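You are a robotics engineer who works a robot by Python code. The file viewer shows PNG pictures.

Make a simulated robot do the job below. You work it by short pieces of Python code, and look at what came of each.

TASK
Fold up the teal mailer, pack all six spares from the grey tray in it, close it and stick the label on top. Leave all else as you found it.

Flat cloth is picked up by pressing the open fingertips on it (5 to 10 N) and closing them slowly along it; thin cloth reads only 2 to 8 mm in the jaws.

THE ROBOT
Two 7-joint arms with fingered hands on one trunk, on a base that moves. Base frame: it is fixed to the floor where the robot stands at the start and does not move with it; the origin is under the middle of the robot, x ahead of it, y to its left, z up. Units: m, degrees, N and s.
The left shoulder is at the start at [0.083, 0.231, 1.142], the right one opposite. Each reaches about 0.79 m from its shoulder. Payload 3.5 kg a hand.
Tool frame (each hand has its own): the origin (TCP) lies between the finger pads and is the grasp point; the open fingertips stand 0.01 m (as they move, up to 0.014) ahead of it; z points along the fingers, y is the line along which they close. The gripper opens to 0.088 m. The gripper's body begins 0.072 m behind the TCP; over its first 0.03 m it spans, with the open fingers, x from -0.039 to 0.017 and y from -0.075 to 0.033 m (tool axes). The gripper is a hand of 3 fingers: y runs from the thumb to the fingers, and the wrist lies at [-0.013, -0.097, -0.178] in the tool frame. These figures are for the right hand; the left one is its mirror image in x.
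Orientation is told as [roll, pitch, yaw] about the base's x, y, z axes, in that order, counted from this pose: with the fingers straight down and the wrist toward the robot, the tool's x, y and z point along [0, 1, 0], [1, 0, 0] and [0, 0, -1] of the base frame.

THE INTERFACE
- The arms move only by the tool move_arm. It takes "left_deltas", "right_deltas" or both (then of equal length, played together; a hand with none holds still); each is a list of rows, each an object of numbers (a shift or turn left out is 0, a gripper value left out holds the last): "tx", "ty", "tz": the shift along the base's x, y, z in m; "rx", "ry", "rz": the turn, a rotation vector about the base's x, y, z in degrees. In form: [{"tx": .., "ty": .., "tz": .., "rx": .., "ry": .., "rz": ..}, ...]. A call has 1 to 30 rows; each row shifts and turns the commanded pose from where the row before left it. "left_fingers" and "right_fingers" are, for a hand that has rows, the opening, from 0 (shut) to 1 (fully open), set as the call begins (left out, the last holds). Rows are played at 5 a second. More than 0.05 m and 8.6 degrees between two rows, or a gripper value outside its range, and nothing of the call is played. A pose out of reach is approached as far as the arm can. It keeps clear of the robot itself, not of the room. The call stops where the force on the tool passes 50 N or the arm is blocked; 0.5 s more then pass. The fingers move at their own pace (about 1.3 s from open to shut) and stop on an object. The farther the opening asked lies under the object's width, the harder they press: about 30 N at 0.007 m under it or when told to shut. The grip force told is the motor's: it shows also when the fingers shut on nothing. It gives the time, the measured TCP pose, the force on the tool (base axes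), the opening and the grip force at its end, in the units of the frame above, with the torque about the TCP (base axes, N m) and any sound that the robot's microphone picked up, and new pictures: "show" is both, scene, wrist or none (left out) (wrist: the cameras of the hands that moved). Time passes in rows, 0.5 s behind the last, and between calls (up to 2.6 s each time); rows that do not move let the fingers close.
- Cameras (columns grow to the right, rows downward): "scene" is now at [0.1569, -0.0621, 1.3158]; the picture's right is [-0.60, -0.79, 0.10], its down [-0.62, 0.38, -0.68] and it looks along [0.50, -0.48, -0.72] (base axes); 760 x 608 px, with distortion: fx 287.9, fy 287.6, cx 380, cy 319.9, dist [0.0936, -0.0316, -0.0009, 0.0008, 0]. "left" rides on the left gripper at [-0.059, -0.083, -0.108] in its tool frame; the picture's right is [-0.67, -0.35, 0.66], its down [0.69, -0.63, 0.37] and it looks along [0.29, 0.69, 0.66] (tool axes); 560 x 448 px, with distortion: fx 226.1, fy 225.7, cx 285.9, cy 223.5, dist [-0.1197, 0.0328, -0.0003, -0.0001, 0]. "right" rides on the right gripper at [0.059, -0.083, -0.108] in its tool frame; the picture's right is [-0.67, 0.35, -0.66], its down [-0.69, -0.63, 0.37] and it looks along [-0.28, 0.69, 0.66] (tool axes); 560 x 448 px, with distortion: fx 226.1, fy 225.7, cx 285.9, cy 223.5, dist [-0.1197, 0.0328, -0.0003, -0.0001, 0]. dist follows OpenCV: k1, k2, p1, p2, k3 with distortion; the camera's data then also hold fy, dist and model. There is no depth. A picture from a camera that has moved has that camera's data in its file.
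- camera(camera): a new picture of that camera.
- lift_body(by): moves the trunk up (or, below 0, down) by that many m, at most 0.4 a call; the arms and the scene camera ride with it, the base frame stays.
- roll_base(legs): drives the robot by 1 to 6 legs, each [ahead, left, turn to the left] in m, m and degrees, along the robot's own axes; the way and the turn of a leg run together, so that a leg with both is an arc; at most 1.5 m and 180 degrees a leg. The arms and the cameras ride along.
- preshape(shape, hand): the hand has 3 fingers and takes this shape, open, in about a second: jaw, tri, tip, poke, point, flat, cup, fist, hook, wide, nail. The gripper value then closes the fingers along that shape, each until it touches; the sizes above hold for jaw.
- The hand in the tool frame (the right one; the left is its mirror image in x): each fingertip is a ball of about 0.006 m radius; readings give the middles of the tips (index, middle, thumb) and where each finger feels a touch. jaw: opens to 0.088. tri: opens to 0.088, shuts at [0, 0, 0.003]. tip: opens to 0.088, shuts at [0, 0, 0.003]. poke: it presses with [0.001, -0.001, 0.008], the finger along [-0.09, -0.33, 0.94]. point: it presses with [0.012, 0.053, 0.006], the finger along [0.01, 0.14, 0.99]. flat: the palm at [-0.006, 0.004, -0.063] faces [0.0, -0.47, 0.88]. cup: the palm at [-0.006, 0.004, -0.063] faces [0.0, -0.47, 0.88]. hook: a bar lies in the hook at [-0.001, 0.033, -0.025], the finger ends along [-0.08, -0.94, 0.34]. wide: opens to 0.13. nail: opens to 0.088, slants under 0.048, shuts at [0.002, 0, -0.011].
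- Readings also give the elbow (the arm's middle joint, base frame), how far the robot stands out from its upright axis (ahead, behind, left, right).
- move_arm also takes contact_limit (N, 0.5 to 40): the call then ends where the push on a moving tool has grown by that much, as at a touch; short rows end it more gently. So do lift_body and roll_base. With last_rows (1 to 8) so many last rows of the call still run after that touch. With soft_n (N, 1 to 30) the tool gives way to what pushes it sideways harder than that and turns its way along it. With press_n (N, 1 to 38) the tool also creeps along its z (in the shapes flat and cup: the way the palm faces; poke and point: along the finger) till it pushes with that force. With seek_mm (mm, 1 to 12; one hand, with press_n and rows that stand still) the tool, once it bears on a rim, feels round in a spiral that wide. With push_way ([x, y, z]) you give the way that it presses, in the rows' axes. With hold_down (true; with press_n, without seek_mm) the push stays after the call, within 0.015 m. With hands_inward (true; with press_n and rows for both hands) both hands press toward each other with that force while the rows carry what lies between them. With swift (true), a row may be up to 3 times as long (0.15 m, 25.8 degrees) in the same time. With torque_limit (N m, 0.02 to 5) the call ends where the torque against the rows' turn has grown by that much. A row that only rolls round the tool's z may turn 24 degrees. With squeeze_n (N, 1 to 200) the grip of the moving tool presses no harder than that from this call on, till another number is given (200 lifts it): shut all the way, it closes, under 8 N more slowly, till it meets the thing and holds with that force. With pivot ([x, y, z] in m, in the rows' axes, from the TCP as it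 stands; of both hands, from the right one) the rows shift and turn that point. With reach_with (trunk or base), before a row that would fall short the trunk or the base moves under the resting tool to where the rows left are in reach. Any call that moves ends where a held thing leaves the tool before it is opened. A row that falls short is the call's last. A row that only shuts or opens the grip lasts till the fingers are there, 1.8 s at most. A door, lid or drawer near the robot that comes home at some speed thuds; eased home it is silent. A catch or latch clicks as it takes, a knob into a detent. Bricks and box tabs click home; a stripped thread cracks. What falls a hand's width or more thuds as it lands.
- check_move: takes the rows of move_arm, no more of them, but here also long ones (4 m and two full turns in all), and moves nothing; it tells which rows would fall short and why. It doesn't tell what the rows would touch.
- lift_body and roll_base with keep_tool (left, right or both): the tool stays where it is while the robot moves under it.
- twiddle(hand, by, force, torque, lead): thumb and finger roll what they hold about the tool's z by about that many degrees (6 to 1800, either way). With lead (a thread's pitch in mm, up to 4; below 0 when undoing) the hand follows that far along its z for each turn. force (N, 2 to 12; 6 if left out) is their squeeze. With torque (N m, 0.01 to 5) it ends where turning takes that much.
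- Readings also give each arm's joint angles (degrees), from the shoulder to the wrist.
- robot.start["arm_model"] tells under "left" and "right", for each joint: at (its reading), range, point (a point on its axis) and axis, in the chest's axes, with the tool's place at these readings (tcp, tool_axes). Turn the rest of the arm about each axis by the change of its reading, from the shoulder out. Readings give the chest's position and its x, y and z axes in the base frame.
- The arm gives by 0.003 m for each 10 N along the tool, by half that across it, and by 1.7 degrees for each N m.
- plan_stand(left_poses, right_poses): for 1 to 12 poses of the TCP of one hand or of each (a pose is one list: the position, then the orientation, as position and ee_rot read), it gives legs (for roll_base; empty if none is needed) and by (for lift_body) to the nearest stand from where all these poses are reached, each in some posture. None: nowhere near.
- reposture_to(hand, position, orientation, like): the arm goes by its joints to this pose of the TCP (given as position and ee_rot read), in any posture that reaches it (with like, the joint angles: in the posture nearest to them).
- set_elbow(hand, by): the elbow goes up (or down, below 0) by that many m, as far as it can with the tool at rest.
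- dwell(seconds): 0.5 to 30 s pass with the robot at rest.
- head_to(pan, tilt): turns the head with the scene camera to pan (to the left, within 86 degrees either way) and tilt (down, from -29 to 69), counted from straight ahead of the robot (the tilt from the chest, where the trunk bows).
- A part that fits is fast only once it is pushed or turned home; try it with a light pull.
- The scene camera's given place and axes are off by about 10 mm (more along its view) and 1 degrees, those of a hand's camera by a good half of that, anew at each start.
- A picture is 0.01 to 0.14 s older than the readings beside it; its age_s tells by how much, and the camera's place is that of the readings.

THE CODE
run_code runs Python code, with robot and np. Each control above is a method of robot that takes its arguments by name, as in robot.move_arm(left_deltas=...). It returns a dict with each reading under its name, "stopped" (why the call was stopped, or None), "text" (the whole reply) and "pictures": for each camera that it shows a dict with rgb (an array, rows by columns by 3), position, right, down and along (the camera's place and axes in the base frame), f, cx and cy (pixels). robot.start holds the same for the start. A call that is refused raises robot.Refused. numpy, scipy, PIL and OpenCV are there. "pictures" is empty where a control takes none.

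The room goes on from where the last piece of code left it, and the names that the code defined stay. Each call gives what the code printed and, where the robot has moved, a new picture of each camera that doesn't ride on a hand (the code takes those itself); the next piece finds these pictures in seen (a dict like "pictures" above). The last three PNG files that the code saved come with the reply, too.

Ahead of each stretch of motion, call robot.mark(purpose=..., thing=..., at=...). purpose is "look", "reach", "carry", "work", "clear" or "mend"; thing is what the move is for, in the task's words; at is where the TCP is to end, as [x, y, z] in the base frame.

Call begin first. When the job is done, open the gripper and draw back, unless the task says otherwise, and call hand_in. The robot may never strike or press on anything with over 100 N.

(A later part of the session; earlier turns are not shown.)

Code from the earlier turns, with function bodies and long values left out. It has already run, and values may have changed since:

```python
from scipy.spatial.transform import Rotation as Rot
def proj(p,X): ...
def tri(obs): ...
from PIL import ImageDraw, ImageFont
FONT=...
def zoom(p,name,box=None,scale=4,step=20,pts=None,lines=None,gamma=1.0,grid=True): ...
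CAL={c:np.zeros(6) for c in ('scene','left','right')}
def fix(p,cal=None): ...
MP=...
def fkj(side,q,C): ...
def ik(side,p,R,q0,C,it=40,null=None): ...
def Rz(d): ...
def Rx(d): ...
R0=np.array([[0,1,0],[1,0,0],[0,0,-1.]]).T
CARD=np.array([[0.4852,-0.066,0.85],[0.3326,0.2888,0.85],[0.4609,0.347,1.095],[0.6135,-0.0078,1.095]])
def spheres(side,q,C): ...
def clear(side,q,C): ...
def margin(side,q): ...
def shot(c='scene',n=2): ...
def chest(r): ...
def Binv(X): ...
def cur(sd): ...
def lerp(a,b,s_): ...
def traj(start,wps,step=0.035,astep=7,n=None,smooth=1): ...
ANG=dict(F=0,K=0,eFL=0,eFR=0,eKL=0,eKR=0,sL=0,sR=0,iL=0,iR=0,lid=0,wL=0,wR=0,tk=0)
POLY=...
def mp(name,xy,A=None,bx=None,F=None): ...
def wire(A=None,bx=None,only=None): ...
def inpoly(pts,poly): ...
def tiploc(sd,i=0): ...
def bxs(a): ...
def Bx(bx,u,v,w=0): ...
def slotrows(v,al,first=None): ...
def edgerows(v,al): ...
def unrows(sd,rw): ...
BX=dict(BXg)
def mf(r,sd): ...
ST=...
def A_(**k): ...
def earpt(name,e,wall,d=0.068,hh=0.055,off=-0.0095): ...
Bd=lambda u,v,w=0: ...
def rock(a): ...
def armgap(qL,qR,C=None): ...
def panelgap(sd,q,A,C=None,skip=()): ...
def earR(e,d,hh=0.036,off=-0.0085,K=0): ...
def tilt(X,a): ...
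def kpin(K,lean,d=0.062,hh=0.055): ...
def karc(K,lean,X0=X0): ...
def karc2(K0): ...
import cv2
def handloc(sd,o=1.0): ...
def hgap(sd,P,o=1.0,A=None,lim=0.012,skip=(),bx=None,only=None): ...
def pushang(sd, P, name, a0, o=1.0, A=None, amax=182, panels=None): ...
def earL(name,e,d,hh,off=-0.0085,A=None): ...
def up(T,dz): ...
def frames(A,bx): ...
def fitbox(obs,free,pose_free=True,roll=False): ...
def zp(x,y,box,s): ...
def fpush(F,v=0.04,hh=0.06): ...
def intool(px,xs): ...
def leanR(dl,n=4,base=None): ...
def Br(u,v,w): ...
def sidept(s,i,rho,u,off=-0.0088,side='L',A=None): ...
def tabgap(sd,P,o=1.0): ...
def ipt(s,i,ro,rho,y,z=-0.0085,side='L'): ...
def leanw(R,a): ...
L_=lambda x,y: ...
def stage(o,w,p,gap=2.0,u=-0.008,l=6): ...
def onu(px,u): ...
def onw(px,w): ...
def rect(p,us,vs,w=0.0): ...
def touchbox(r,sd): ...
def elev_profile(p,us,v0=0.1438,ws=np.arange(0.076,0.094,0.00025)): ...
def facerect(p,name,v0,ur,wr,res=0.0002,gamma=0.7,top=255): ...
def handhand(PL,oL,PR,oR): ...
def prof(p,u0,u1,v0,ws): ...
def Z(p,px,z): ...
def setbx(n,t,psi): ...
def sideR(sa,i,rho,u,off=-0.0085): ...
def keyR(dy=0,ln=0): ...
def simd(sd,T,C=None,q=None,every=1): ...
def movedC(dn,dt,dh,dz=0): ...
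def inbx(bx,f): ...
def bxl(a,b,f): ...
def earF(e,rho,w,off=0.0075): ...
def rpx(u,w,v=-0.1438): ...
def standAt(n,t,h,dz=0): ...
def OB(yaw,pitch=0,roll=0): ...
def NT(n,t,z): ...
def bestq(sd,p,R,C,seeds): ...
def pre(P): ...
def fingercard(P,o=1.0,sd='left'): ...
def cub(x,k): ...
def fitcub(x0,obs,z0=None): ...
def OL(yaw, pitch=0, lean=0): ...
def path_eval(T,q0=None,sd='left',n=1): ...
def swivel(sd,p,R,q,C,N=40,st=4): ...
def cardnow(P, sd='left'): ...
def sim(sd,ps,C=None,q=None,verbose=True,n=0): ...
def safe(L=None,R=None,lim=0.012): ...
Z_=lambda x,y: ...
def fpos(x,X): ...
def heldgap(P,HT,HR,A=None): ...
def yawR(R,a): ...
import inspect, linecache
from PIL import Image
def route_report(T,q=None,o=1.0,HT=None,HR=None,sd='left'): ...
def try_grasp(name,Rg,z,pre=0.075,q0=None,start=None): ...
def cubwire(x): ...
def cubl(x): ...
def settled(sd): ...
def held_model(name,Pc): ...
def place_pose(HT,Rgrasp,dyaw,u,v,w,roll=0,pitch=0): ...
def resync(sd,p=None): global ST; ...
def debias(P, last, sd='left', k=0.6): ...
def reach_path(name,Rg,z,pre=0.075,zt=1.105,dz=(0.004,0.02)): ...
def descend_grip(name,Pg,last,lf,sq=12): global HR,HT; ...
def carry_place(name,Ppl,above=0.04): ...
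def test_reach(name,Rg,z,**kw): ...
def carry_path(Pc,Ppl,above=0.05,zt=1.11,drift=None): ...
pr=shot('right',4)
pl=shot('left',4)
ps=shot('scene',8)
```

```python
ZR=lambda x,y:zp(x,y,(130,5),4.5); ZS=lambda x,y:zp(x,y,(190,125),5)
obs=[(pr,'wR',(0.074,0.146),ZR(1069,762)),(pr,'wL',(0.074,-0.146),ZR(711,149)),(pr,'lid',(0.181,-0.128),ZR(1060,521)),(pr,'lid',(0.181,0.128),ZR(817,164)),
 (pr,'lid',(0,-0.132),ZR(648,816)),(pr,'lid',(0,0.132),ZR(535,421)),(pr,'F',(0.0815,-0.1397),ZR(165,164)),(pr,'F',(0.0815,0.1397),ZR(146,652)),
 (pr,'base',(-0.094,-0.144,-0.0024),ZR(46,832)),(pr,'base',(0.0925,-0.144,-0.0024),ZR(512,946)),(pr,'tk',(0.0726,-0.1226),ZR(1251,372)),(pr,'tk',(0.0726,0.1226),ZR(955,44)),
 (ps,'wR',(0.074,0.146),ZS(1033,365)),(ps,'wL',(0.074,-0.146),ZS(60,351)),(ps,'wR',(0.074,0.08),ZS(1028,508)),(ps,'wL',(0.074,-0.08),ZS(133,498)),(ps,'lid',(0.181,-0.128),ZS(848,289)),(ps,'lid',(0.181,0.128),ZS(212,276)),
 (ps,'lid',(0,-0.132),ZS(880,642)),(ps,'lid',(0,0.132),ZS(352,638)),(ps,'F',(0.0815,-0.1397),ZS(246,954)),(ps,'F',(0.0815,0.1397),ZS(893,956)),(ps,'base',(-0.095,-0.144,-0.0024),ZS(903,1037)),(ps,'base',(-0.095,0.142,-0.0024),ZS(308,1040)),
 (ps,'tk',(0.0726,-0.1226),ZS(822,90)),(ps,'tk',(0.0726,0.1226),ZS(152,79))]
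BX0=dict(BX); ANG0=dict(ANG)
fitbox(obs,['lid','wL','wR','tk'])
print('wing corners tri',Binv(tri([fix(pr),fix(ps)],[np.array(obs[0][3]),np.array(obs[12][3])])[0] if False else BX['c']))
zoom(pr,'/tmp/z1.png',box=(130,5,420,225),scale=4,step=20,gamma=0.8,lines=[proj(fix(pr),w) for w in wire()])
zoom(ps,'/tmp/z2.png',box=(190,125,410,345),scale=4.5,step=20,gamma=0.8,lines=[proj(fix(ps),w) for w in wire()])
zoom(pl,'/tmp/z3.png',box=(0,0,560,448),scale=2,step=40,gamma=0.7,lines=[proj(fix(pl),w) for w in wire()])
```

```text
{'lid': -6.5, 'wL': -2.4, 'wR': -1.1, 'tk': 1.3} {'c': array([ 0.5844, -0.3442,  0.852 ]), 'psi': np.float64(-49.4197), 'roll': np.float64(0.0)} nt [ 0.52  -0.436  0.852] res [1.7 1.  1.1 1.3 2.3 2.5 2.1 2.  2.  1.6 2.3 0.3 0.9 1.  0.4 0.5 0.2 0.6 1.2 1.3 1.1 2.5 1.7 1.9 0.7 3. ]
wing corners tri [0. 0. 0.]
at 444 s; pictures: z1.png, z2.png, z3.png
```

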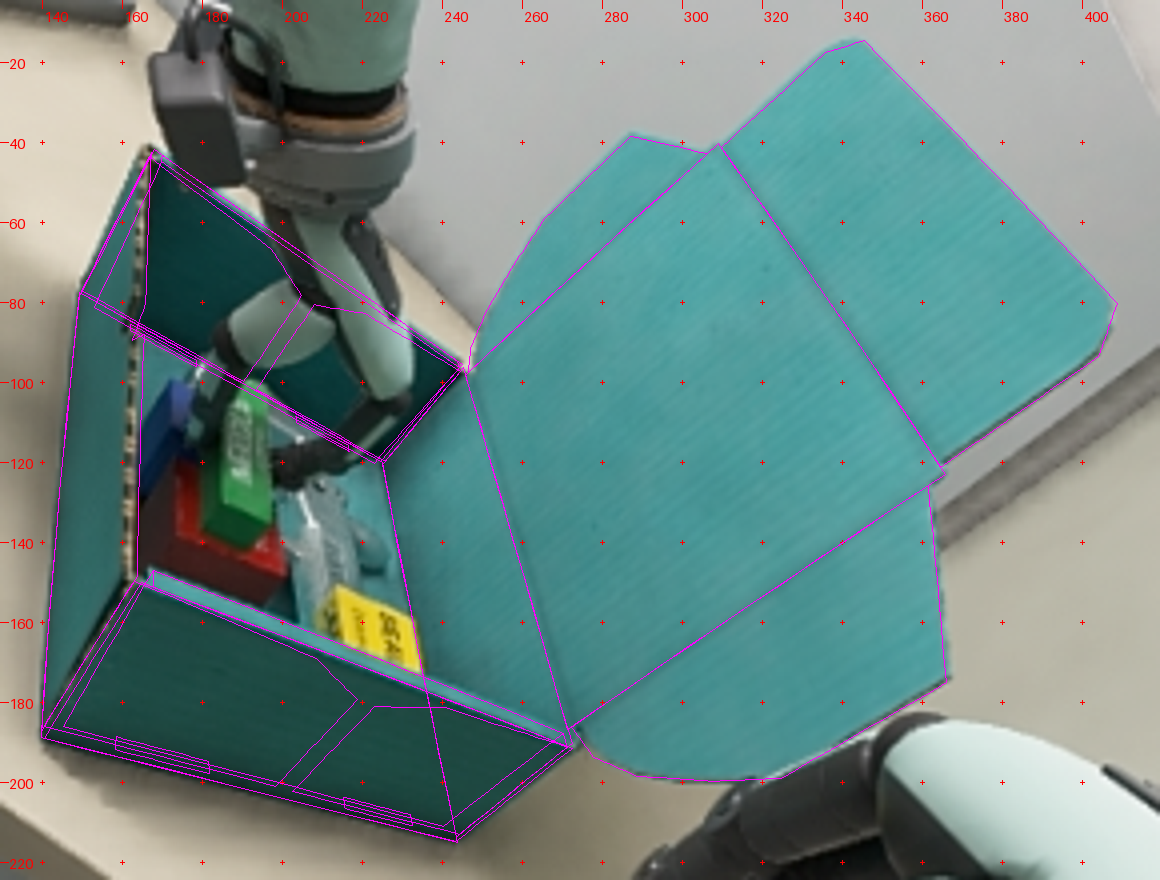

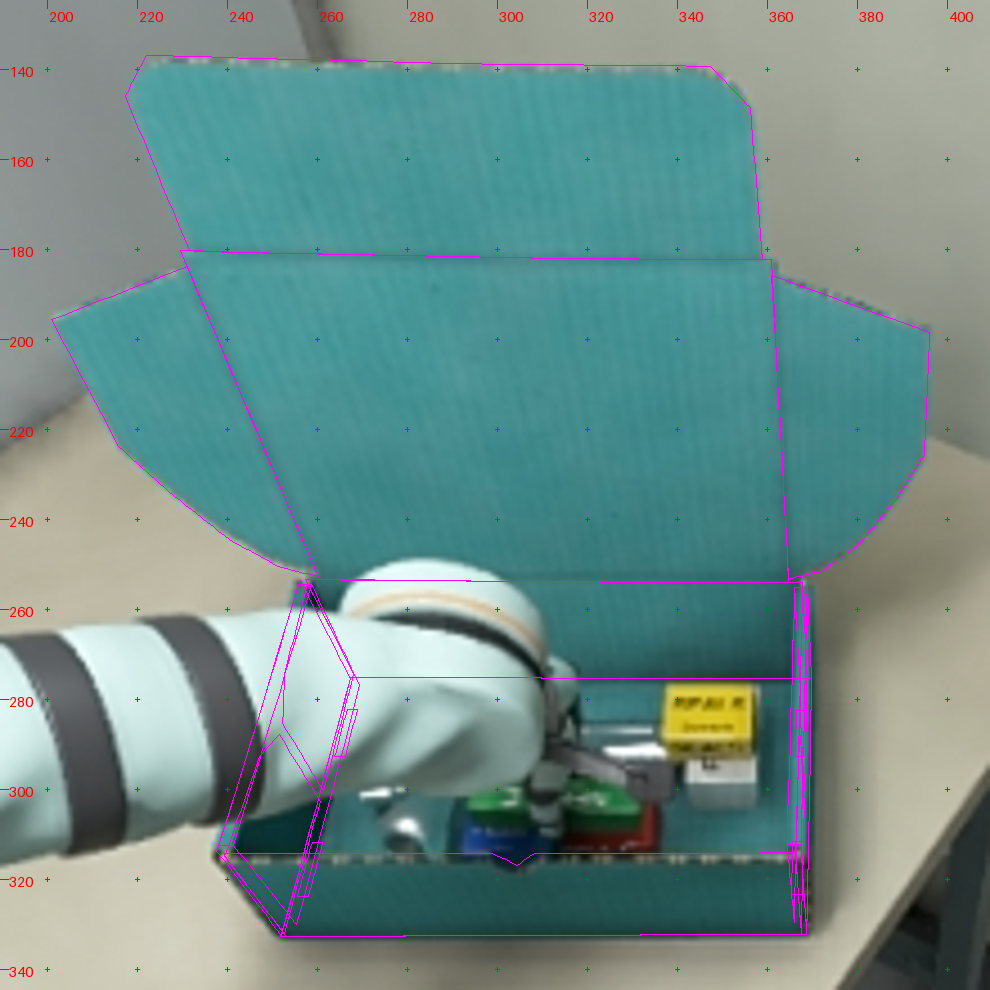

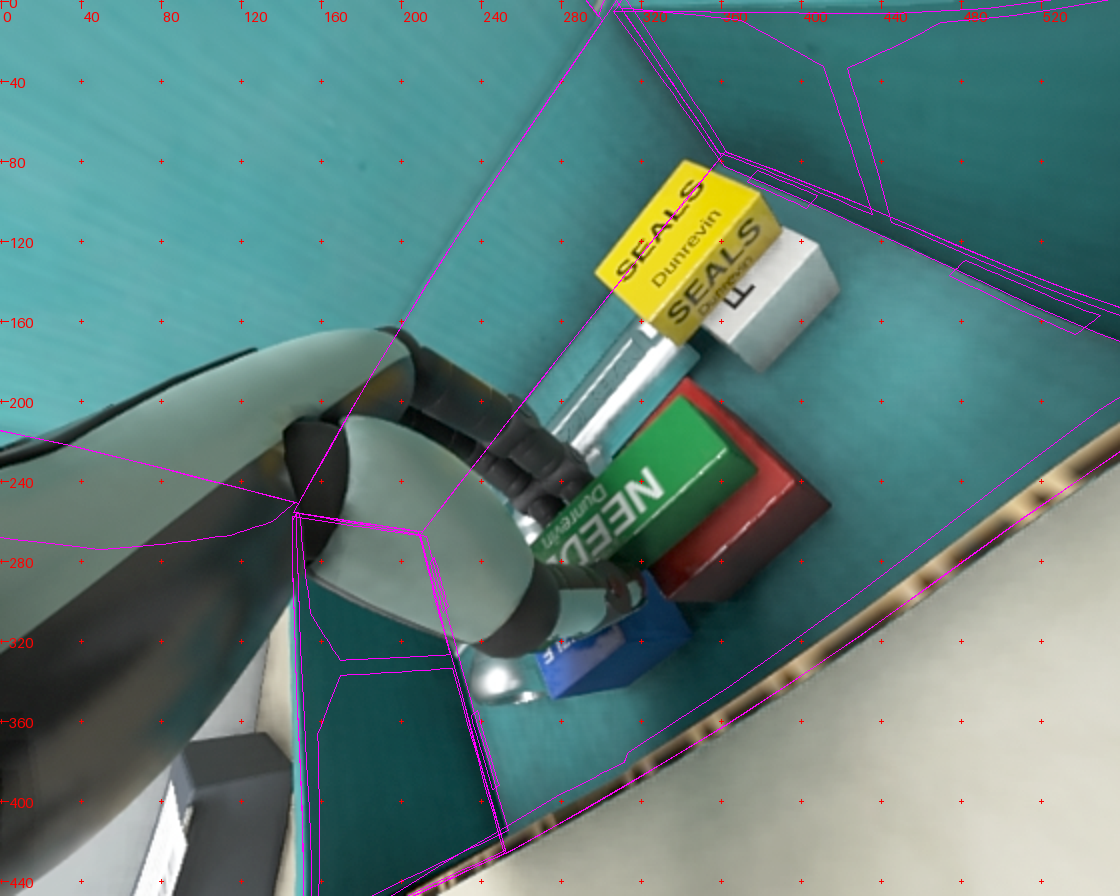

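```python
def toolview(p,P,name,x0,yr=(-0.10,0.08),zr=(-0.13,0.03),res=0.0002,S=None):
    pf=fix(p); ys=np.arange(yr[0],yr[1],res); zs=np.arange(zr[0],zr[1],res); Y,Z=np.meshgrid(ys,zs)
    X=P[0]+np.stack([np.full(Y.size,x0),Y.ravel(),Z.ravel()],1)@P[1].T
    uv=np.nan_to_num(proj(pf,X),nan=-10).astype(np.float32).reshape(Y.shape+(2,))
    a=cv2.remap(p['rgb'],uv[...,0],uv[...,1],cv2.INTER_CUBIC); a=(255*(a/255.)**0.7).astype(np.uint8)
    im=Image.fromarray(a); d=ImageDraw.Draw(im); T=lambda y,z:((y-yr[0])/res,(z-zr[0])/res)
    for y in np.arange(yr[0],yr[1],0.01):
        d.text((T(y,0)[0],2),'%d'%round(y*1000),fill=(255,0,0),font=FONT)
        for z in np.arange(zr[0],zr[1],0.01):
            u,v=T(y,z); d.line([(u-2,v),(u+2,v)],fill=(255,0,0)); d.line([(u,v-2),(u,v+2)],fill=(255,0,0))
    for z in np.arange(zr[0],zr[1],0.01): d.text((2,T(0,z)[1]),'%d'%round(z*1000),fill=(255,0,0),font=FONT)
    if S is not None:
        for s in S:
            u,v=T(s[1],s[2]); rr=s[3]/res; d.ellipse([u-rr,v-rr,u+rr,v+rr],outline=(255,255,0))
    im.save(name)
Pc=cur('left'); print((fix(pr)['position']-Pc[0])@Pc[1])
S,N=handloc('left',0.17)
toolview(pr,Pc,'/tmp/z1.png',-0.003,S=S[[i for i,n in enumerate(N) if not n.startswith('middle')]][::2])
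```

```text
[-0.3321 -0.157  -0.2394]
at 444 s; pictures: z1.png
```

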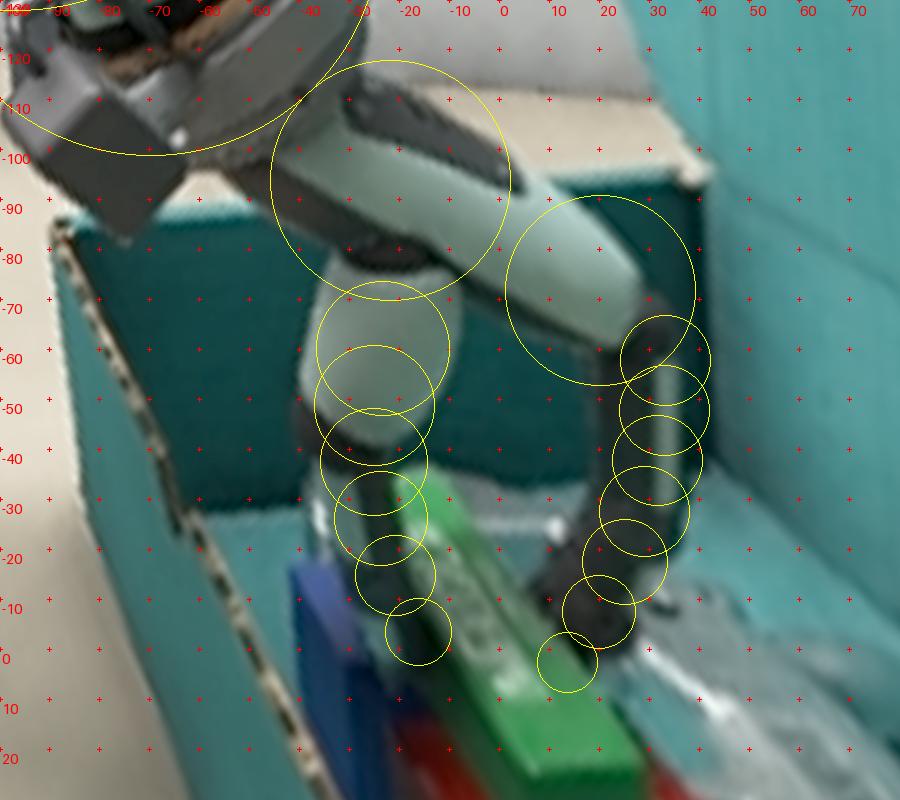

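```python
def AA(**k):
    A=dict(ANG); A.update(k); return A
LID0=ANG['lid']
def wingpose(sd,lid,th,psi,gam,d=0.036,h=0.115,back=0.0):
    sg=1 if sd=='left' else -1; k='wL' if sg>0 else 'wR'
    F=frames(AA(lid=lid,wL=th,wR=th),BX); L=F['lid'][:3,:3]; hh,eo,f=L[:,0],sg*L[:,1],L[:,2]
    X=mp(k,(d,-sg*h,-0.0012),F=F)[0]
    p,g=np.radians(psi),np.radians(gam)
    z=np.cos(g)*-(np.cos(p)*eo+np.sin(p)*f)-np.sin(g)*hh; y=np.sin(p)*eo-np.cos(p)*f
    R=np.array([np.cross(y,z),y,z]).T
    return (X-R@np.array([0,0,0.0025+back]),R)
def foldseq(g0,g1,g2,lid1=42,psi1=72):
    S=[]
    for th in np.linspace(0,48,7): S.append((LID0,th,min(th+15+th*0.6,th+24),g0+(g1-g0)*th/100))
    for th in np.linspace(48,100,7)[1:]: S.append((LID0,th,72+(psi1-72)*(th-48)/52,g0+(g1-g0)*th/100))
    for s in np.linspace(0,1,7)[1:]: S.append((LID0+(lid1-LID0)*s,100-3*s,psi1,g1+(g2-g1)*s))
    return S
def standC(n,t,hd,dz=0):
    C=chest(ST); b=np.array(ST['robot x, y, heading']); Q=Rz(hd-b[2]); b0=np.array([b[0],b[1],0])
    return (NT(n,t,0)+Q@(C[0]-b0)+[0,0,dz],Q@C[1])
def evalseq(S,C,verbose=False,q0=None):
    q={'left':np.array(ST['left_joint angles'],float),'right':np.array(ST['right_joint angles'],float)} if q0 is None else dict(q0); W={}
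    for i,(lid,th,psi,gam) in enumerate(S):
        P={sd:wingpose(sd,lid,th,psi,gam) for sd in q}; row=[]
        for sd in q:
            if i==0:
                for Pk in traj(fkj(sd,q[sd],C)[:2],[P[sd]],step=0.04,astep=8): q[sd],e=ik(sd,*Pk,q[sd],C)
            q[sd],e=ik(sd,*P[sd],q[sd],C); c=clear(sd,q[sd],C)
            for k,v in (('err',-e),('mg',margin(sd,q[sd])),('card',c['card']),('wall',c['wall']),('table',c['table'])): W[sd[0]+k]=round(float(min(W.get(sd[0]+k,99),v)),3)
            row+=[q[sd].round(0),round(float(c['card']),3)]
        ag=armgap(q['left'],q['right'],C)[0]; W['arm']=min(W.get('arm',9),ag)
        if verbose:
            A=AA(lid=lid,wL=th,wR=th); print(np.round([lid,th,psi,gam]),*row,ag,handhand(P['left'],0,P['right'],0),hgap('left',P['left'],0.03,A=A,lim=0.03,skip=('wL',)))
    return {k:v for k,v in W.items() if k not in('rcard','lwall')},q
for st in ((0.093,-0.063,-33.3),(0.095,-0.15,-33.3),(0.095,-0.22,-33.3),(0.095,-0.22,-20)):
    for gs in ((20,20,45),(30,25,50),(10,10,45)):
        print(st,gs,evalseq(foldseq(*gs),standC(*st))[0])
```

```text
(0.093, -0.063, -33.3) (20, 20, 45) {'lerr': -0.115, 'lmg': 2.0, 'lcard': 0.03, 'ltable': -0.007, 'rerr': -0.108, 'rmg': 2.0, 'rwall': 0.203, 'rtable': 0.074, 'arm': 0.052}
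(0.093, -0.063, -33.3) (30, 25, 50) {'lerr': -0.22, 'lmg': 2.0, 'lcard': 0.051, 'ltable': 0.103, 'rerr': -0.041, 'rmg': 2.0, 'rwall': 0.203, 'rtable': 0.111, 'arm': 0.03}
(0.093, -0.063, -33.3) (10, 10, 45) {'lerr': -0.105, 'lmg': 2.0, 'lcard': -0.013, 'ltable': -0.007, 'rerr': -0.108, 'rmg': 2.0, 'rwall': 0.203, 'rtable': 0.074, 'arm': 0.074}
(0.095, -0.15, -33.3) (20, 20, 45) {'lerr': -0.0, 'lmg': 2.0, 'lcard': 0.009, 'ltable': 0.078, 'rerr': -0.06, 'rmg': 2.0, 'rwall': 0.203, 'rtable': 0.129, 'arm': 0.078}
(0.095, -0.15, -33.3) (30, 25, 50) {'lerr': -0.033, 'lmg': 2.0, 'lcard': -0.016, 'ltable': 0.094, 'rerr': -0.047, 'rmg': 2.0, 'rwall': 0.203, 'rtable': 0.129, 'arm': 0.07}
(0.095, -0.15, -33.3) (10, 10, 45) {'lerr': -0.153, 'lmg': 2.0, 'lcard': 0.029, 'ltable': -0.048, 'rerr': -0.06, 'rmg': 2.0, 'rwall': 0.203, 'rtable': 0.129, 'arm': 0.088}
(0.095, -0.22, -33.3) (20, 20, 45) {'lerr': -0.0, 'lmg': 6.592, 'lcard': 0.013, 'ltable': 0.078, 'rerr': -0.074, 'rmg': 2.0, 'rwall': 0.203, 'rtable': 0.137, 'arm': 0.093}
(0.095, -0.22, -33.3) (30, 25, 50) {'lerr': -0.008, 'lmg': 2.0, 'lcard': 0.025, 'ltable': 0.094, 'rerr': -0.063, 'rmg': 2.0, 'rwall': 0.203, 'rtable': 0.137, 'arm': 0.085}
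(0.095, -0.22, -33.3) (10, 10, 45) {'lerr': -0.0, 'lmg': 2.0, 'lcard': -0.023, 'ltable': 0.078, 'rerr': -0.074, 'rmg': 2.0, 'rwall': 0.203, 'rtable': 0.137, 'arm': 0.103}
(0.095, -0.22, -20) (20, 20, 45) {'lerr': -0.017, 'lmg': 2.796, 'lcard': 0.01, 'ltable': 0.078, 'rerr': -0.076, 'rmg': 2.0, 'rwall': 0.203, 'rtable': 0.14, 'arm': 0.081}
(0.095, -0.22, -20) (30, 25, 50) {'lerr': -0.17, 'lmg': 2.0, 'lcard': 0.033, 'ltable': -0.048, 'rerr': -0.064, 'rmg': 2.0, 'rwall': 0.203, 'rtable': 0.14, 'arm': 0.082}
(0.095, -0.22, -20) (10, 10, 45) {'lerr': -0.031, 'lmg': 5.134, 'lcard': -0.014, 'ltable': 0.078, 'rerr': -0.076, 'rmg': 2.0, 'rwall': 0.203, 'rtable': 0.14, 'arm': 0.098}
at 444 s; pictures: none, as the robot has not moved
```

```python
rng=np.random.default_rng(0)
def allik(sd,P,C,n=30):
    rg=MP[sd][5]; out=[]
    for k in range(n):
        q0=rng.uniform(rg[:,0]*0.8,rg[:,1]*0.8); q0[:4]=[rng.uniform(0,90),rng.uniform(0,90),rng.uniform(-110,0),rng.uniform(40,120)]
        q,e=ik(sd,*P,q0,C,it=60)
        if e<0.001:
            c=clear(sd,q,C); out.append((round(float(margin(sd,q))),round(float(min(c.values())),3),q.round(0),fkj(sd,q,C)[2][3].round(2)))
    return sorted(out,key=lambda o:-min(o[0]/400,o[1]))
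for st in ((0.093,-0.063,-33.3),(0.095,-0.20,-33.3)):
  C=standC(*st); print(st)
  for key in ((LID0,0,15,25),(LID0,48,72,25),(LID0,100,72,25),(42,97,72,48)):
    for sd in ('left','right'):
        o=allik(sd,wingpose(sd,*key),C); print(key,sd,len(o),o[:2])
```

```text
(0.093, -0.063, -33.3)
(-6.5, 0, 15, 25) left 0 []
(-6.5, 0, 15, 25) right 30 [(57, 0.203, array([ 32.,  34., -24.,  87.,  45., -43., 100.]), array([ 0.06, -0.48,  1.09])), (57, 0.203, array([ 36.,  41., -33.,  87.,  42., -38., 110.]), array([ 0.05, -0.5 ,  1.12]))]
(-6.5, 48, 72, 25) left 27 [(27, 0.058, array([ 39.,   4.,  -6.,  74.,  -2., -59., 117.]), array([0.42, 0.02, 1.07])), (23, 0.101, array([  92.,   35., -120.,   75.,   34.,  -55., -149.]), array([0.55, 0.02, 1.32]))]
(-6.5, 48, 72, 25) right 28 [(44, 0.212, array([  85.,   32., -103.,   87.,   70., -114., -124.]), array([ 0.22, -0.47,  1.28])), (42, 0.212, array([ 45.,  19., -45.,  86., 118., 121., -69.]), array([ 0.16, -0.43,  1.1 ]))]
(-6.5, 100, 72, 25) left 24 [(28, 0.058, array([ 37.,   5., -13.,  78.,  -1., -64., 125.]), array([0.42, 0.03, 1.06])), (16, 0.094, array([ 36.,  -7.,   3.,  78.,  -9., -58., 108.]), array([ 0.38, -0.01,  1.06]))]
(-6.5, 100, 72, 25) right 29 [(43, 0.213, array([  80.,   27.,  -94.,   83.,   68., -121., -126.]), array([ 0.22, -0.46,  1.25])), (42, 0.213, array([  87.,   26., -105.,   83.,   74., -114., -122.]), array([ 0.24, -0.45,  1.29]))]
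(42, 97, 72, 48) left 29 [(20, 0.044, array([ 13.,  -3.,  -9.,  80.,  84.,  25., -22.]), array([0.31, 0.07, 1.  ])), (23, 0.039, array([  75.,   29., -124.,   82.,   20., -107., -105.]), array([0.53, 0.03, 1.22]))]
(42, 97, 72, 48) right 18 [(31, 0.088, array([ 35.,   8., -62.,  74.,  77., 129., -53.]), array([ 0.14, -0.36,  1.05])), (29, 0.088, array([ 32.,   6., -57.,  74.,  75., 123., -51.]), array([ 0.13, -0.34,  1.04]))]
(0.095, -0.2, -33.3)
(-6.5, 0, 15, 25) left 21 [(36, 0.079, array([  72.,   54., -102.,   49.,    6.,   50.,  136.]), array([0.59, 0.01, 1.26])), (26, 0.093, array([  79.,   51., -121.,   49., -127.,  -54.,  -25.]), array([ 0.59, -0.01,  1.28]))]
(-6.5, 0, 15, 25) right 24 [(35, 0.203, array([ 20.,  20., -24., 109.,  26., -62., 114.]), array([ 0.07, -0.53,  1.03])), (34, 0.203, array([ 24.,  28., -31., 110.,  24., -60., 125.]), array([ 0.06, -0.57,  1.05]))]
(-6.5, 48, 72, 25) left 20 [(30, 0.069, array([ 19.,   7.,   4., 103.,  14., -67., 101.]), array([ 0.4 , -0.03,  1.02])), (25, 0.109, array([  90.,   59., -122.,  104.,   20.,  -65., -140.]), array([0.59, 0.01, 1.34]))]
(-6.5, 48, 72, 25) right 29 [(19, 0.212, array([ 112.,    6., -128.,   94., -145.,  104.,   15.]), array([ 0.32, -0.46,  1.37])), (18, 0.201, array([ 30.,  -5., -40.,  93.,  82., 130., -87.]), array([ 0.17, -0.43,  1.04]))]
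(-6.5, 100, 72, 25) left 24 [(29, 0.116, array([  89.,   58., -118.,  109.,   24.,  -73., -140.]), array([0.59, 0.  , 1.34])), (28, 0.109, array([  84.,   60., -113.,  109.,   24.,  -73., -144.]), array([0.59, 0.02, 1.32]))]
(-6.5, 100, 72, 25) right 27 [(20, 0.213, array([ 112.,    1., -127.,   88., -141.,  104.,   12.]), array([ 0.32, -0.44,  1.37])), (18, 0.202, array([ 37.,  -5., -46.,  88.,  81., 140., -88.]), array([ 0.2 , -0.44,  1.06]))]
(42, 97, 72, 48) left 30 [(18, 0.056, array([ -6.,  -5.,   4., 102., -21.,  -4.,  94.]), array([ 0.25, -0.01,  0.99])), (17, 0.056, array([ -6.,  -6.,   5., 102., -13.,  -4.,  86.]), array([ 0.25, -0.01,  0.99]))]
(42, 97, 72, 48) right 16 [(16, 0.088, array([ 28.,  -7., -67.,  71.,  51., 148., -71.]), array([ 0.16, -0.41,  1.03])), (15, 0.088, array([ 25.,  -8., -64.,  71.,  52., 141., -67.]), array([ 0.15, -0.39,  1.02]))]
at 444 s; pictures: none, as the robot has not moved
```

```python
def seqL(g0,g1,g2,p0=20,p1=75,lid1=42):
    S=[(LID0,th,p0+(72-p0)*th/48,g0+(g1-g0)*th/100) for th in np.linspace(0,48,7)]
    S+=[(LID0,th,72+(p1-72)*(th-48)/52,g0+(g1-g0)*th/100) for th in np.linspace(48,100,6)[1:]]
    S+=[(LID0+(lid1-LID0)*s,100-3*s,p1,g1+(g2-g1)*s) for s in np.linspace(0,1,7)[1:]]
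    return S
def seqR(g0,g1,g2,p0=20,pm=65,p1=45,lid1=42):
    S=[(LID0,th,p0+(pm-p0)*th/42,g0+(g1-g0)*th/100) for th in np.linspace(0,42,7)]
    S+=[(LID0,th,pm+(p1-pm)*(th-42)/58,g0+(g1-g0)*th/100) for th in np.linspace(42,100,6)[1:]]
    S+=[(LID0+(lid1-LID0)*s,100-3*s,p1,g1+(g2-g1)*s) for s in np.linspace(0,1,7)[1:]]
    return S
def run1(sd,Ps,q,C,show=False):
    mg=99;cl=9;em=0;dq=0
    for P in Ps:
        q1,e=ik(sd,*P,q,C); dq=max(dq,np.abs(q1-q).max()); q=q1; em=max(em,e); mg=min(mg,margin(sd,q)); c=clear(sd,q,C); cl=min(cl,min(c.values()))
        if show: print('   ',q.round(0),fkj(sd,q,C)[2][3].round(2),{k:round(float(v),3) for k,v in c.items()})
        if e>0.01 and not show: break
    return round(float(em),3),round(float(mg)),round(float(cl),3),round(float(dq)),q
def best(sd,S,C,n=10):
    Ps=[wingpose(sd,*s) for s in S]; res=[]
    for o in allik(sd,Ps[0],C,n=n):
        r_=run1(sd,Ps,o[2].astype(float),C)
        if r_[0]<0.002: res.append((min(r_[1]/400,r_[2]),r_[1:4],o[2],r_[4].round(0)))
    return max(res,key=lambda x:x[0])[1:] if res else None
import time; t0=time.time()
for st in ((0.093,-0.063,-33.3),(0.095,-0.17,-33.3)):
  C=standC(*st); print(st)
  for gs in ((25,25,48),(45,35,55),(60,45,60),(45,45,75)):
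    print(' L',gs,best('left',seqL(*gs),C))
    print(' R',gs,best('right',seqR(*gs),C))
print(time.time()-t0)
```

```text
(0.093, -0.063, -33.3)
 L (25, 25, 48) None
 R (25, 25, 48) ((21, 0.09, 14), array([  85.,   54., -115.,   91.,   -5.,  -38., -142.]), array([  66.,   24., -111.,   89.,   38., -143., -115.]))
 L (45, 35, 55) None
 R (45, 35, 55) ((6, 0.104, 13), array([ 36.,   3.,   8.,  88.,  31., -85.,  80.]), array([  7.,  -4., -29.,  89., -70., -62., 154.]))
 L (60, 45, 60) None
 R (60, 45, 60) ((12, 0.113, 11), array([ 43.,   6.,   2.,  82.,  32., -99.,  86.]), array([ 15.,   5., -39.,  91., -50., -80., 155.]))
 L (45, 45, 75) None
 R (45, 45, 75) ((13, 0.14, 10), array([ 38.,  28., -20.,  88.,  45., -76., 105.]), array([  27.,   10.,  -49.,   91.,  -17., -111.,  159.]))
(0.095, -0.17, -33.3)
 L (25, 25, 48) ((5, 0.043, 34), array([  87.,   44., -142.,   51.,  -99.,  -53.,  -35.]), array([  73.,   41., -129.,  100.,   23., -123.,  -91.]))
 R (25, 25, 48) ((8, 0.09, 14), array([  73.,   54.,  -97.,  109.,   12.,  -60., -159.]), array([  50.,   15.,  -96.,   91.,   26., -156., -126.]))
 L (45, 35, 55) ((2, -0.008, 20), array([ 50.,  41., -28.,  59.,  98., -62.,  41.]), array([  6.,  28., -30., 104., -40., -55., 170.]))
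 R (45, 35, 55) ((5, 0.104, 8), array([ 27.,   6., -12., 105.,  30., -94., 104.]), array([ 12.,   2., -54.,  91., -52., -95., 167.]))
 L (60, 45, 60) ((18, 0.015, 15), array([ 50.,  28.,  -7.,  62.,  72., -84.,  47.]), array([  4.,  22., -24., 106., -34., -53., 154.]))
 R (60, 45, 60) ((3, 0.113, 8), array([  34.,   -0.,   -9.,   99.,   30., -112.,  100.]), array([  15.,    2.,  -56.,   92.,  -43., -103.,  166.]))
 L (45, 45, 75) ((29, 0.01, 13), array([ 47.,  25.,   4.,  58.,  78., -81.,  41.]), array([  6.,  15., -18., 110., -16., -67., 129.]))
 R (45, 45, 75) ((3, 0.14, 13), array([  30.,   17.,  -22.,  105.,  161.,   92., -119.]), array([  30.,    3.,  -64.,   92.,   73.,  138., -107.]))
8.460694074630737
at 444 s; pictures: none, as the robot has not moved
```

```python
def tipsof(sd,o):
    s=1 if sd=='right' else -1; y=0.006+0.0437*o
    return dict(index=np.array([0.0052*s,y,0.0025]),middle=np.array([-0.0092*s,y,0.0025]),thumb=np.array([0,-y,0.002]))
def gap1(sd,P,o,k,A,part=None):
    S,N=handloc(sd,o)
    if part: S=S[[i for i,n in enumerate(N) if n.startswith(part)]]
    X=P[0]+S[:,:3]@P[1].T; F=frames(A,BX); Y=(X-F[k][:3,3])@F[k][:3,:3]; Pl=(np.array(POLY[k])*1000).astype(np.float32)
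    return min(np.hypot(max(0,-cv2.pointPolygonTest(Pl,(float(y[0]*1000),float(y[1]*1000)),True))/1000,y[2]+0.0012)-s-0.0012 for y,s in zip(Y,S[:,3]))
def lidaxes(lid):
    L=frames(AA(lid=lid),BX)['lid'][:3,:3]; return L[:,0],L[:,1],L[:,2]
def pushpose(sd,k,A,R,o,tip,xy,off=0.0,part=None):
    # the hand comes along the panel's normal till it touches the outer face
    F=frames(A,BX); nrm=F[k][:3,2]; p=mp(k,(*xy,-0.0084),F=F)[0]-R@tipsof(sd,o)[tip]
    s=0.03
    for i in range(25):
        g=gap1(sd,(p-s*nrm,R),o,k,A,part)
        if g<0.0002: break
        s-=g*0.9
    return (p-(s+off)*nrm,R)
def oriL(lid,psi,gam):
    hh,v,f=lidaxes(lid); p,g=np.radians(psi),np.radians(gam)
    z=-np.cos(g)*(np.cos(p)*v+np.sin(p)*f)-np.sin(g)*hh; y=np.sin(p)*v-np.cos(p)*f
    return np.array([np.cross(y,z),y,z]).T
def oriRfork(lid,rho,gam,beta):
    hh,v,f=lidaxes(lid); r_,g,b=np.radians([rho,gam,beta]); eo=-v*np.cos(r_)+f*np.sin(r_); nn=v*np.sin(r_)+f*np.cos(r_)
    z=-np.cos(g)*eo-np.sin(g)*hh; m=-np.sin(g)*eo+np.cos(g)*hh; y=np.cos(b)*m+np.sin(b)*nn
    return np.array([np.cross(y,z),y,z]).T
def oriRpinch(lid,rho,gam,tilt=0):
    R=oriRfork(lid,rho,gam,90); return R@Rx(tilt)
def Lpush(lid,th,R,d,h,off=0): return pushpose('left','wL',AA(lid=lid,wL=th),R,0.9,'index',(d,-h),off,part=('index','middle'))
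def Rthumb(lid,th,R,o,d,h): return (mp('wR',(d,h,-0.0084),A=AA(lid=lid,wR=th))[0]-R@tipsof('right',o)['thumb'],R)
C=chest(ST)
def Rseq(gf,gp,g2,rp=88,lid1=38):
    Ps=[Rthumb(LID0,0,oriRfork(LID0,0,gf,30),0.68,0.058,0.112)]
    Ps+=[Rthumb(LID0,th,oriRfork(LID0,th,gf,21),0.68,0.058,0.112) for th in np.linspace(0,45,6)]
    Ra=Ps[-1]; Rb=oriRpinch(LID0,rp,gp)
    for s in np.linspace(0,1,7)[1:]: Ps.append(Rthumb(LID0,45+55*s,lerp(Ra,(Ra[0],Rb),s)[1],0.68,0.058-0.006*s,0.112))
    for s in np.linspace(0,1,7):
        lid=LID0+(lid1-LID0)*s; Ps.append(Rthumb(lid,100,oriRpinch(lid,rp,gp+(g2-gp)*s),0.03,0.05,0.112))
    return Ps
def bestP(sd,Ps,C,n=14,k=2):
    res=[]
    for o in allik(sd,Ps[0],C,n=n):
        r_=run1(sd,Ps,o[2].astype(float),C)
        if r_[0]<0.002: res.append((min(r_[1]/400,r_[2]),r_[1:4],o[2],r_[4].round(0)))
    return [x[1:] for x in sorted(res,key=lambda x:-x[0])[:k]]
for a in ((60,55,62),(50,45,62),(70,55,70),(45,40,62)):
    Ps=Rseq(*a); print(a,bestP('right',Ps,C))
    q=np.array(ST['right_joint angles'],float); Pa=traj(cur('right'),[(Ps[0][0]-0.06*Ps[0][1][:,2],Ps[0][1]),Ps[0]],step=0.04,astep=8)
    print('    from here',run1('right',Pa+Ps,q,C))
```

```text
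(60, 55, 62) []
    from here (0.039, 2, 0.074, 39, array([  77.2701,   26.2751,  -38.6368,    4.    ,  162.    , -124.9148,  -69.9717]))
(50, 45, 62) []
    from here (0.041, 2, 0.064, 32, array([  64.1104,   32.5829,  -27.356 ,   26.9183,  161.5655, -117.7702,  -67.8109]))
(70, 55, 70) []
    from here (0.041, 2, 0.089, 37, array([  80.3031,   24.5796,  -49.6017,    4.    ,  162.    , -122.8211,  -66.9893]))
(45, 40, 62) []
    from here (0.042, 2, 0.061, 31, array([  61.8705,   31.8034,  -21.0323,   26.9183,  161.6543, -119.8488,  -68.3551]))
at 444 s; pictures: none, as the robot has not moved
```

```python
Ps=Rseq(60,55,62)
for i in (0,1,3,6,9,12,13,16,19):
    o=allik('right',Ps[i],C,n=16); print(i,Binv(Ps[i][0]).round(3),Rot.from_matrix(Ps[i][1]@R0.T).as_euler('xyz',degrees=True).round(0),'wrist',Binv(Ps[i][0]+Ps[i][1]@[-0.013,-0.097,-0.178]).round(2),len(o),o[:2])
for sd in ('left','right'):
    p,R,pts,J=fkj(sd,np.array(ST[sd+'_joint angles'],float),C); print(sd,[Binv(x).round(3) for x in pts]); print('q7 axis in tool',(J[3:,6]@R).round(2))
```

```text
0 [ 0.097 -0.164  0.212] [-10. -29.  72.] wrist [ 0.17 -0.32  0.32] 0 []
1 [ 0.102 -0.162  0.213] [ -5. -30.  61.] wrist [ 0.16 -0.33  0.32] 0 []
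3 [ 0.093 -0.159  0.214] [ -5. -28.  43.] wrist [ 0.1  -0.33  0.32] 13 [(47, 0.13, array([ 71.,  46., -78.,  49., -35.,  63.,  67.]), array([ 0.14, -0.52,  1.25])), (47, 0.13, array([ 75.,  46., -89.,  49., -22.,  62.,  62.]), array([ 0.15, -0.52,  1.27]))]
6 [ 0.082 -0.15   0.215] [ -5. -25.  17.] wrist [ 0.01 -0.3   0.33] 15 [(62, 0.22, array([ 50.,  48., -46.,  82.,  94., -36., -16.]), array([ 0.08, -0.53,  1.19])), (61, 0.22, array([ 58.,  54., -60.,  83., 100., -26., -18.]), array([ 0.08, -0.54,  1.22]))]
9 [ 0.059 -0.123  0.21 ] [-19. -14.  31.] wrist [-0.01 -0.25  0.35] 16 [(58, 0.241, array([ 49.,  39., -36.,  86.,  81., -57., -16.]), array([ 0.11, -0.51,  1.16])), (58, 0.241, array([ 52.,  42., -43.,  86.,  83., -52., -15.]), array([ 0.1 , -0.52,  1.17]))]
12 [ 0.05  -0.096  0.201] [-29.  -0.  43.] wrist [-0.02 -0.2   0.36] 16 [(59, 0.237, array([ 61.,  40., -55.,  85.,  79., -57., -18.]), array([ 0.14, -0.51,  1.2 ])), (59, 0.237, array([ 74.,  46., -76.,  85.,  83., -41., -15.]), array([ 0.15, -0.52,  1.27]))]
13 [ 0.053 -0.124  0.201] [-29.  -0.  43.] wrist [-0.02 -0.22  0.36] 16 [(57, 0.237, array([ 54.,  41., -45.,  87.,  80., -62., -22.]), array([ 0.12, -0.51,  1.18])), (57, 0.237, array([ 49.,  34., -34.,  87.,  77., -72., -25.]), array([ 0.12, -0.49,  1.15]))]
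16 [ 0.011 -0.124  0.177] [-48.   1.  43.] wrist [-0.11 -0.22  0.31] 11 [(39, 0.195, array([ 31.,  28., -30., 105.,  46., -67., -27.]), array([ 0.07, -0.45,  1.07])), (39, 0.195, array([ 45.,  44., -51., 105.,  42., -55.,  -7.]), array([ 0.08, -0.51,  1.15]))]
19 [-0.019 -0.124  0.14 ] [-66.   1.  42.] wrist [-0.17 -0.22  0.23] 14 [(37, 0.126, array([ 13.,  17., -28., 107.,  16., -47., -46.]), array([ 0.02, -0.36,  1.01])), (36, 0.126, array([ 22.,  30., -42., 108.,   7., -47., -19.]), array([ 0.03, -0.43,  1.05]))]
left [array([-0.572, -0.001,  0.439]), array([-0.571,  0.065,  0.452]), array([-0.493,  0.105,  0.429]), array([-0.303,  0.174,  0.364]), array([-0.23 ,  0.128,  0.321]), array([-0.121, -0.011,  0.24 ]), array([-0.091, -0.007,  0.194])]
q7 axis in tool [-0.  -0.6 -0.8]
right [array([-0.478, -0.334,  0.439]), array([-0.453, -0.397,  0.441]), array([-0.414, -0.477,  0.427]), array([-0.3  , -0.652,  0.387]), array([-0.23 , -0.59 ,  0.366]), array([-0.131, -0.425,  0.337]), array([-0.105, -0.395,  0.299])]
q7 axis in tool [-0.   0.6  0.8]
at 444 s; pictures: none, as the robot has not moved
```

```python
def Lseq(psi0,psi1,gam,lid1=38,keep=0.75):
    Ps=[Lpush(LID0,0,oriL(LID0,psi0,gam),0.056,0.095,off=0.012)]
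    for th in np.linspace(0,100,13):
        s=th/100; Ps.append(Lpush(LID0,th,oriL(LID0,psi0+(psi1-psi0)*s,gam),0.056-0.010*s,0.095+0.01*s))
    for s in np.linspace(0,1,7)[1:]:
        lid=LID0+(lid1-LID0)*s; Ps.append(Lpush(lid,100,oriL(LID0+(lid-LID0)*(1-keep),psi1,gam),0.046,0.105+0.005*s))
    return Ps
PsL=Lseq(10,25,50); PsR=Rseq(60,55,62)
for st in ((0.093,-0.063,-33.3),(0.095,-0.12,-33.3),(0.095,-0.16,-33.3),(0.095,-0.20,-33.3),(0.095,-0.16,-24),(0.095,-0.20,-24)):
    C=standC(*st); print(st); b=np.array(ST['robot x, y, heading'])
    for sd,Ps in (('left',PsL),('right',PsR)):
        q=np.array(ST[sd+'_joint angles'],float); P0=fkj(sd,q,C)[:2]
        Pa=traj((P0[0]+[0,0,0.15*(sd=='left')],P0[1]),[(Ps[0][0]-0.06*Ps[0][1][:,2],Ps[0][1]),Ps[0]],step=0.04,astep=8)
        r_=run1(sd,Pa+Ps,q,C); print('  ',sd,'from here',r_[:4],r_[4].round(0),'| best',bestP(sd,Ps,C,n=8,k=1))
```

```text
(0.093, -0.063, -33.3)
   left from here (0.04, 9, 0.072, 35) [ 72.  33. -62.  27. 136. -59.  14.] | best []
   right from here (0.039, 2, 0.074, 39) [  77.   26.  -39.    4.  162. -125.  -70.] | best []
(0.095, -0.12, -33.3)
   left from here (0.0, 19, -0.01, 25) [ 40.  65. -62. 105.  31. -26. 110.] | best [((2, 0.01, 11), array([ 66.,  14.,  48.,  28.,  42., -86.,  10.]), array([ 26., -21.,  41., 104.,  51., -99.,  21.]))]
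   right from here (0.0, 5, 0.061, 41) [ 47.  40. -77. 114.  -2. -67.  29.] | best [((21, 0.075, 24), array([  84.,   30., -126.,   28.,   -4.,  100.,   26.]), array([ 63.,  41., -95., 114.,   1., -74.,  50.]))]
(0.095, -0.16, -33.3)
   left from here (0.0, 29, -0.007, 19) [ 34.  70. -58. 109.  29. -23. 109.] | best [((2, 0.01, 7), array([ 73.,  49., -90.,  45., 162., -47.,   2.]), array([  88.,   66., -132.,  109.,  126.,   36.,   11.]))]
   right from here (0.0, 10, 0.061, 33) [ 46.  35. -79. 115.  -1. -75.  30.] | best [((26, 0.075, 22), array([  88.,   38., -119.,   51.,   -3.,   81.,   31.]), array([ 64.,  36., -98., 116.,   5., -84.,  54.]))]
(0.095, -0.2, -33.3)
   left from here (0.0, 26, -0.004, 19) [ 27.  76. -55. 113.  27. -19. 108.] | best [((7, -0.0, 9), array([  92.,   49., -140.,   55.,   22.,   45.,  124.]), array([ 40.,  79., -72., 113.,   0., -17., 139.]))]
   right from here (0.0, 15, 0.06, 33) [ 47.  30. -82. 116.   1. -84.  34.] | best [((26, 0.075, 14), array([  48.,   22.,  -15.,   63.,  129., -104.,  -50.]), array([ 22.,  21., -59., 116.,  -7., -69.,  -0.]))]
(0.095, -0.16, -24)
   left from here (0.019, 22, 0.083, 23) [ 74.  30. -62.  24. 140. -66.   8.] | best []
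   right from here (0.0, 10, 0.061, 35) [ 38.  42. -74. 122.  -2. -81.  32.] | best [((19, 0.075, 18), array([  79.,   58., -101.,   68.,  -15.,   69.,   41.]), array([  69.,   42., -108.,  122.,   11.,  -97.,   69.]))]
(0.095, -0.2, -24)
   left from here (0.0, 19, -0.002, 25) [ 42.  66. -65. 105.  43. -19.  91.] | best [((7, 0.01, 9), array([ 73.,  35., -80.,  31., 157., -59.,   2.]), array([  91.,   59., -134.,  105.,  117.,   33.,   22.]))]
   right from here (0.0, 15, 0.061, 35) [ 39.  37. -78. 122.   0. -90.  36.] | best [((18, 0.075, 24), array([  89.,   58., -117.,   78.,    3.,   61.,   34.]), array([ 52.,  38., -90., 122.,   6., -97.,  51.]))]
at 444 s; pictures: none, as the robot has not moved
```

```python
def Lseq(psi0,psi1,psi2,gam,gam2,lid1=38,keep=0.75,n=7):
    Ps=[Lpush(LID0,0,oriL(LID0,psi0,gam),0.056,0.095,off=0.012)]; As=[AA()]
    for th in np.linspace(0,100,n):
        s=th/100; Ps.append(Lpush(LID0,th,oriL(LID0,psi0+(psi1-psi0)*s,gam+(gam2-gam)*s),0.056-0.010*s,0.095+0.02*s)); As.append(AA(wL=th,wR=th))
    for s in np.linspace(0,1,5)[1:]:
        lid=LID0+(lid1-LID0)*s; Ps.append(Lpush(lid,100,oriL(LID0+(lid-LID0)*(1-keep),psi1+(psi2-psi1)*s,gam2),0.046,0.115)); As.append(AA(lid=lid,wL=100,wR=100))
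    return Ps,As
C=standC(0.095,-0.19,-33.3); q0=np.array(ST['left_joint angles'],float); P0=fkj('left',q0,C)[:2]
for gam2 in (50,65):
 for psi1,psi2 in ((30,30),(40,45),(50,60),(60,70)):
  for keep in (1.0,0.6):
    Ps,As=Lseq(12,psi1,psi2,55,gam2,keep=keep)
    Pa=traj((P0[0]+[0,0,0.15],P0[1]),[(Ps[0][0]-0.06*Ps[0][1][:,2],Ps[0][1]),Ps[0]],step=0.04,astep=8)
    r_=run1('left',Pa+Ps,q0,C); g={}
    for P,A in zip(Ps,As):
        for k,v in hgap('left',P,0.9,A=A,lim=0.02,skip=('wL',)).items():
            if k not in g or v[0]<g[k][0]: g[k]=v
    print(gam2,psi1,psi2,keep,r_[:4],r_[4].round(0),fkj('left',r_[4],C)[2][3][2].round(2),g)
```

```text
50 30 30 1.0 (0.0, 28, 0.033, 19) [ 47.  79. -72. 116.  43. -32. 116.] 1.27 {}
50 30 30 0.6 (0.0, 29, 0.001, 19) [ 19.  70. -48. 114.   3. -24. 129.] 1.19 {}
50 40 45 1.0 (0.0, 22, 0.056, 23) [ 48.  74. -73. 122.  35. -56. 146.] 1.25 {}
50 40 45 0.6 (0.0, 12, 0.021, 23) [ 29.  70. -62. 120.  -3. -50. 160.] 1.19 {}
50 50 60 1.0 (0.0, 4, 0.063, 31) [ 53.  67. -77. 123.  40. -81. 168.] 1.24 {'tk': (4.8, 'cam')}
50 50 60 0.6 (0.0, 2, 0.001, 31) [ 28.  61. -61. 122.   7. -75. 169.] 1.16 {}
50 60 70 1.0 (0.0, 2, 0.008, 33) [  39.   56.  -59.  122.   45. -102.  170.] 1.17 {'tk': (-12.0, 'cam')}
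50 60 70 0.6 (0.0, 2, -0.01, 33) [ 23.  51. -53. 121.  12. -89. 170.] 1.11 {}
65 30 30 1.0 (0.0, 26, 0.073, 19) [ 62.  76. -83. 118.  53. -50. 116.] 1.29 {'lid': (18.1, 'index60')}
65 30 30 0.6 (0.0, 24, 0.034, 19) [ 42.  76. -72. 120.  13. -45. 136.] 1.24 {}
65 40 45 1.0 (0.0, 23, 0.073, 23) [ 66.  71. -87. 121.  52. -69. 142.] 1.29 {'lid': (17.6, 'index60'), 'tk': (2.5, 'cam')}
65 40 45 0.6 (0.0, 13, 0.052, 23) [ 51.  71. -82. 124.  19. -68. 159.] 1.24 {}
65 50 60 1.0 (0.0, 8, 0.073, 27) [ 70.  64. -90. 120.  60. -87. 164.] 1.28 {'tk': (-22.3, 'cam'), 'lid': (18.4, 'index60')}
65 50 60 0.6 (0.0, 2, 0.04, 27) [ 46.  63. -73. 123.  31. -90. 169.] 1.2 {}
65 60 70 1.0 (0.0, 2, 0.053, 32) [  55.   57.  -70.  117.   66. -110.  170.] 1.22 {'tk': (-17.9, 'cam'), 'lid': (18.3, 'knuck')}
65 60 70 0.6 (0.0, 2, -0.006, 32) [  36.   53.  -59.  121.   36. -105.  170.] 1.15 {'tk': (3.8, 'cam')}
at 444 s; pictures: none, as the robot has not moved
```

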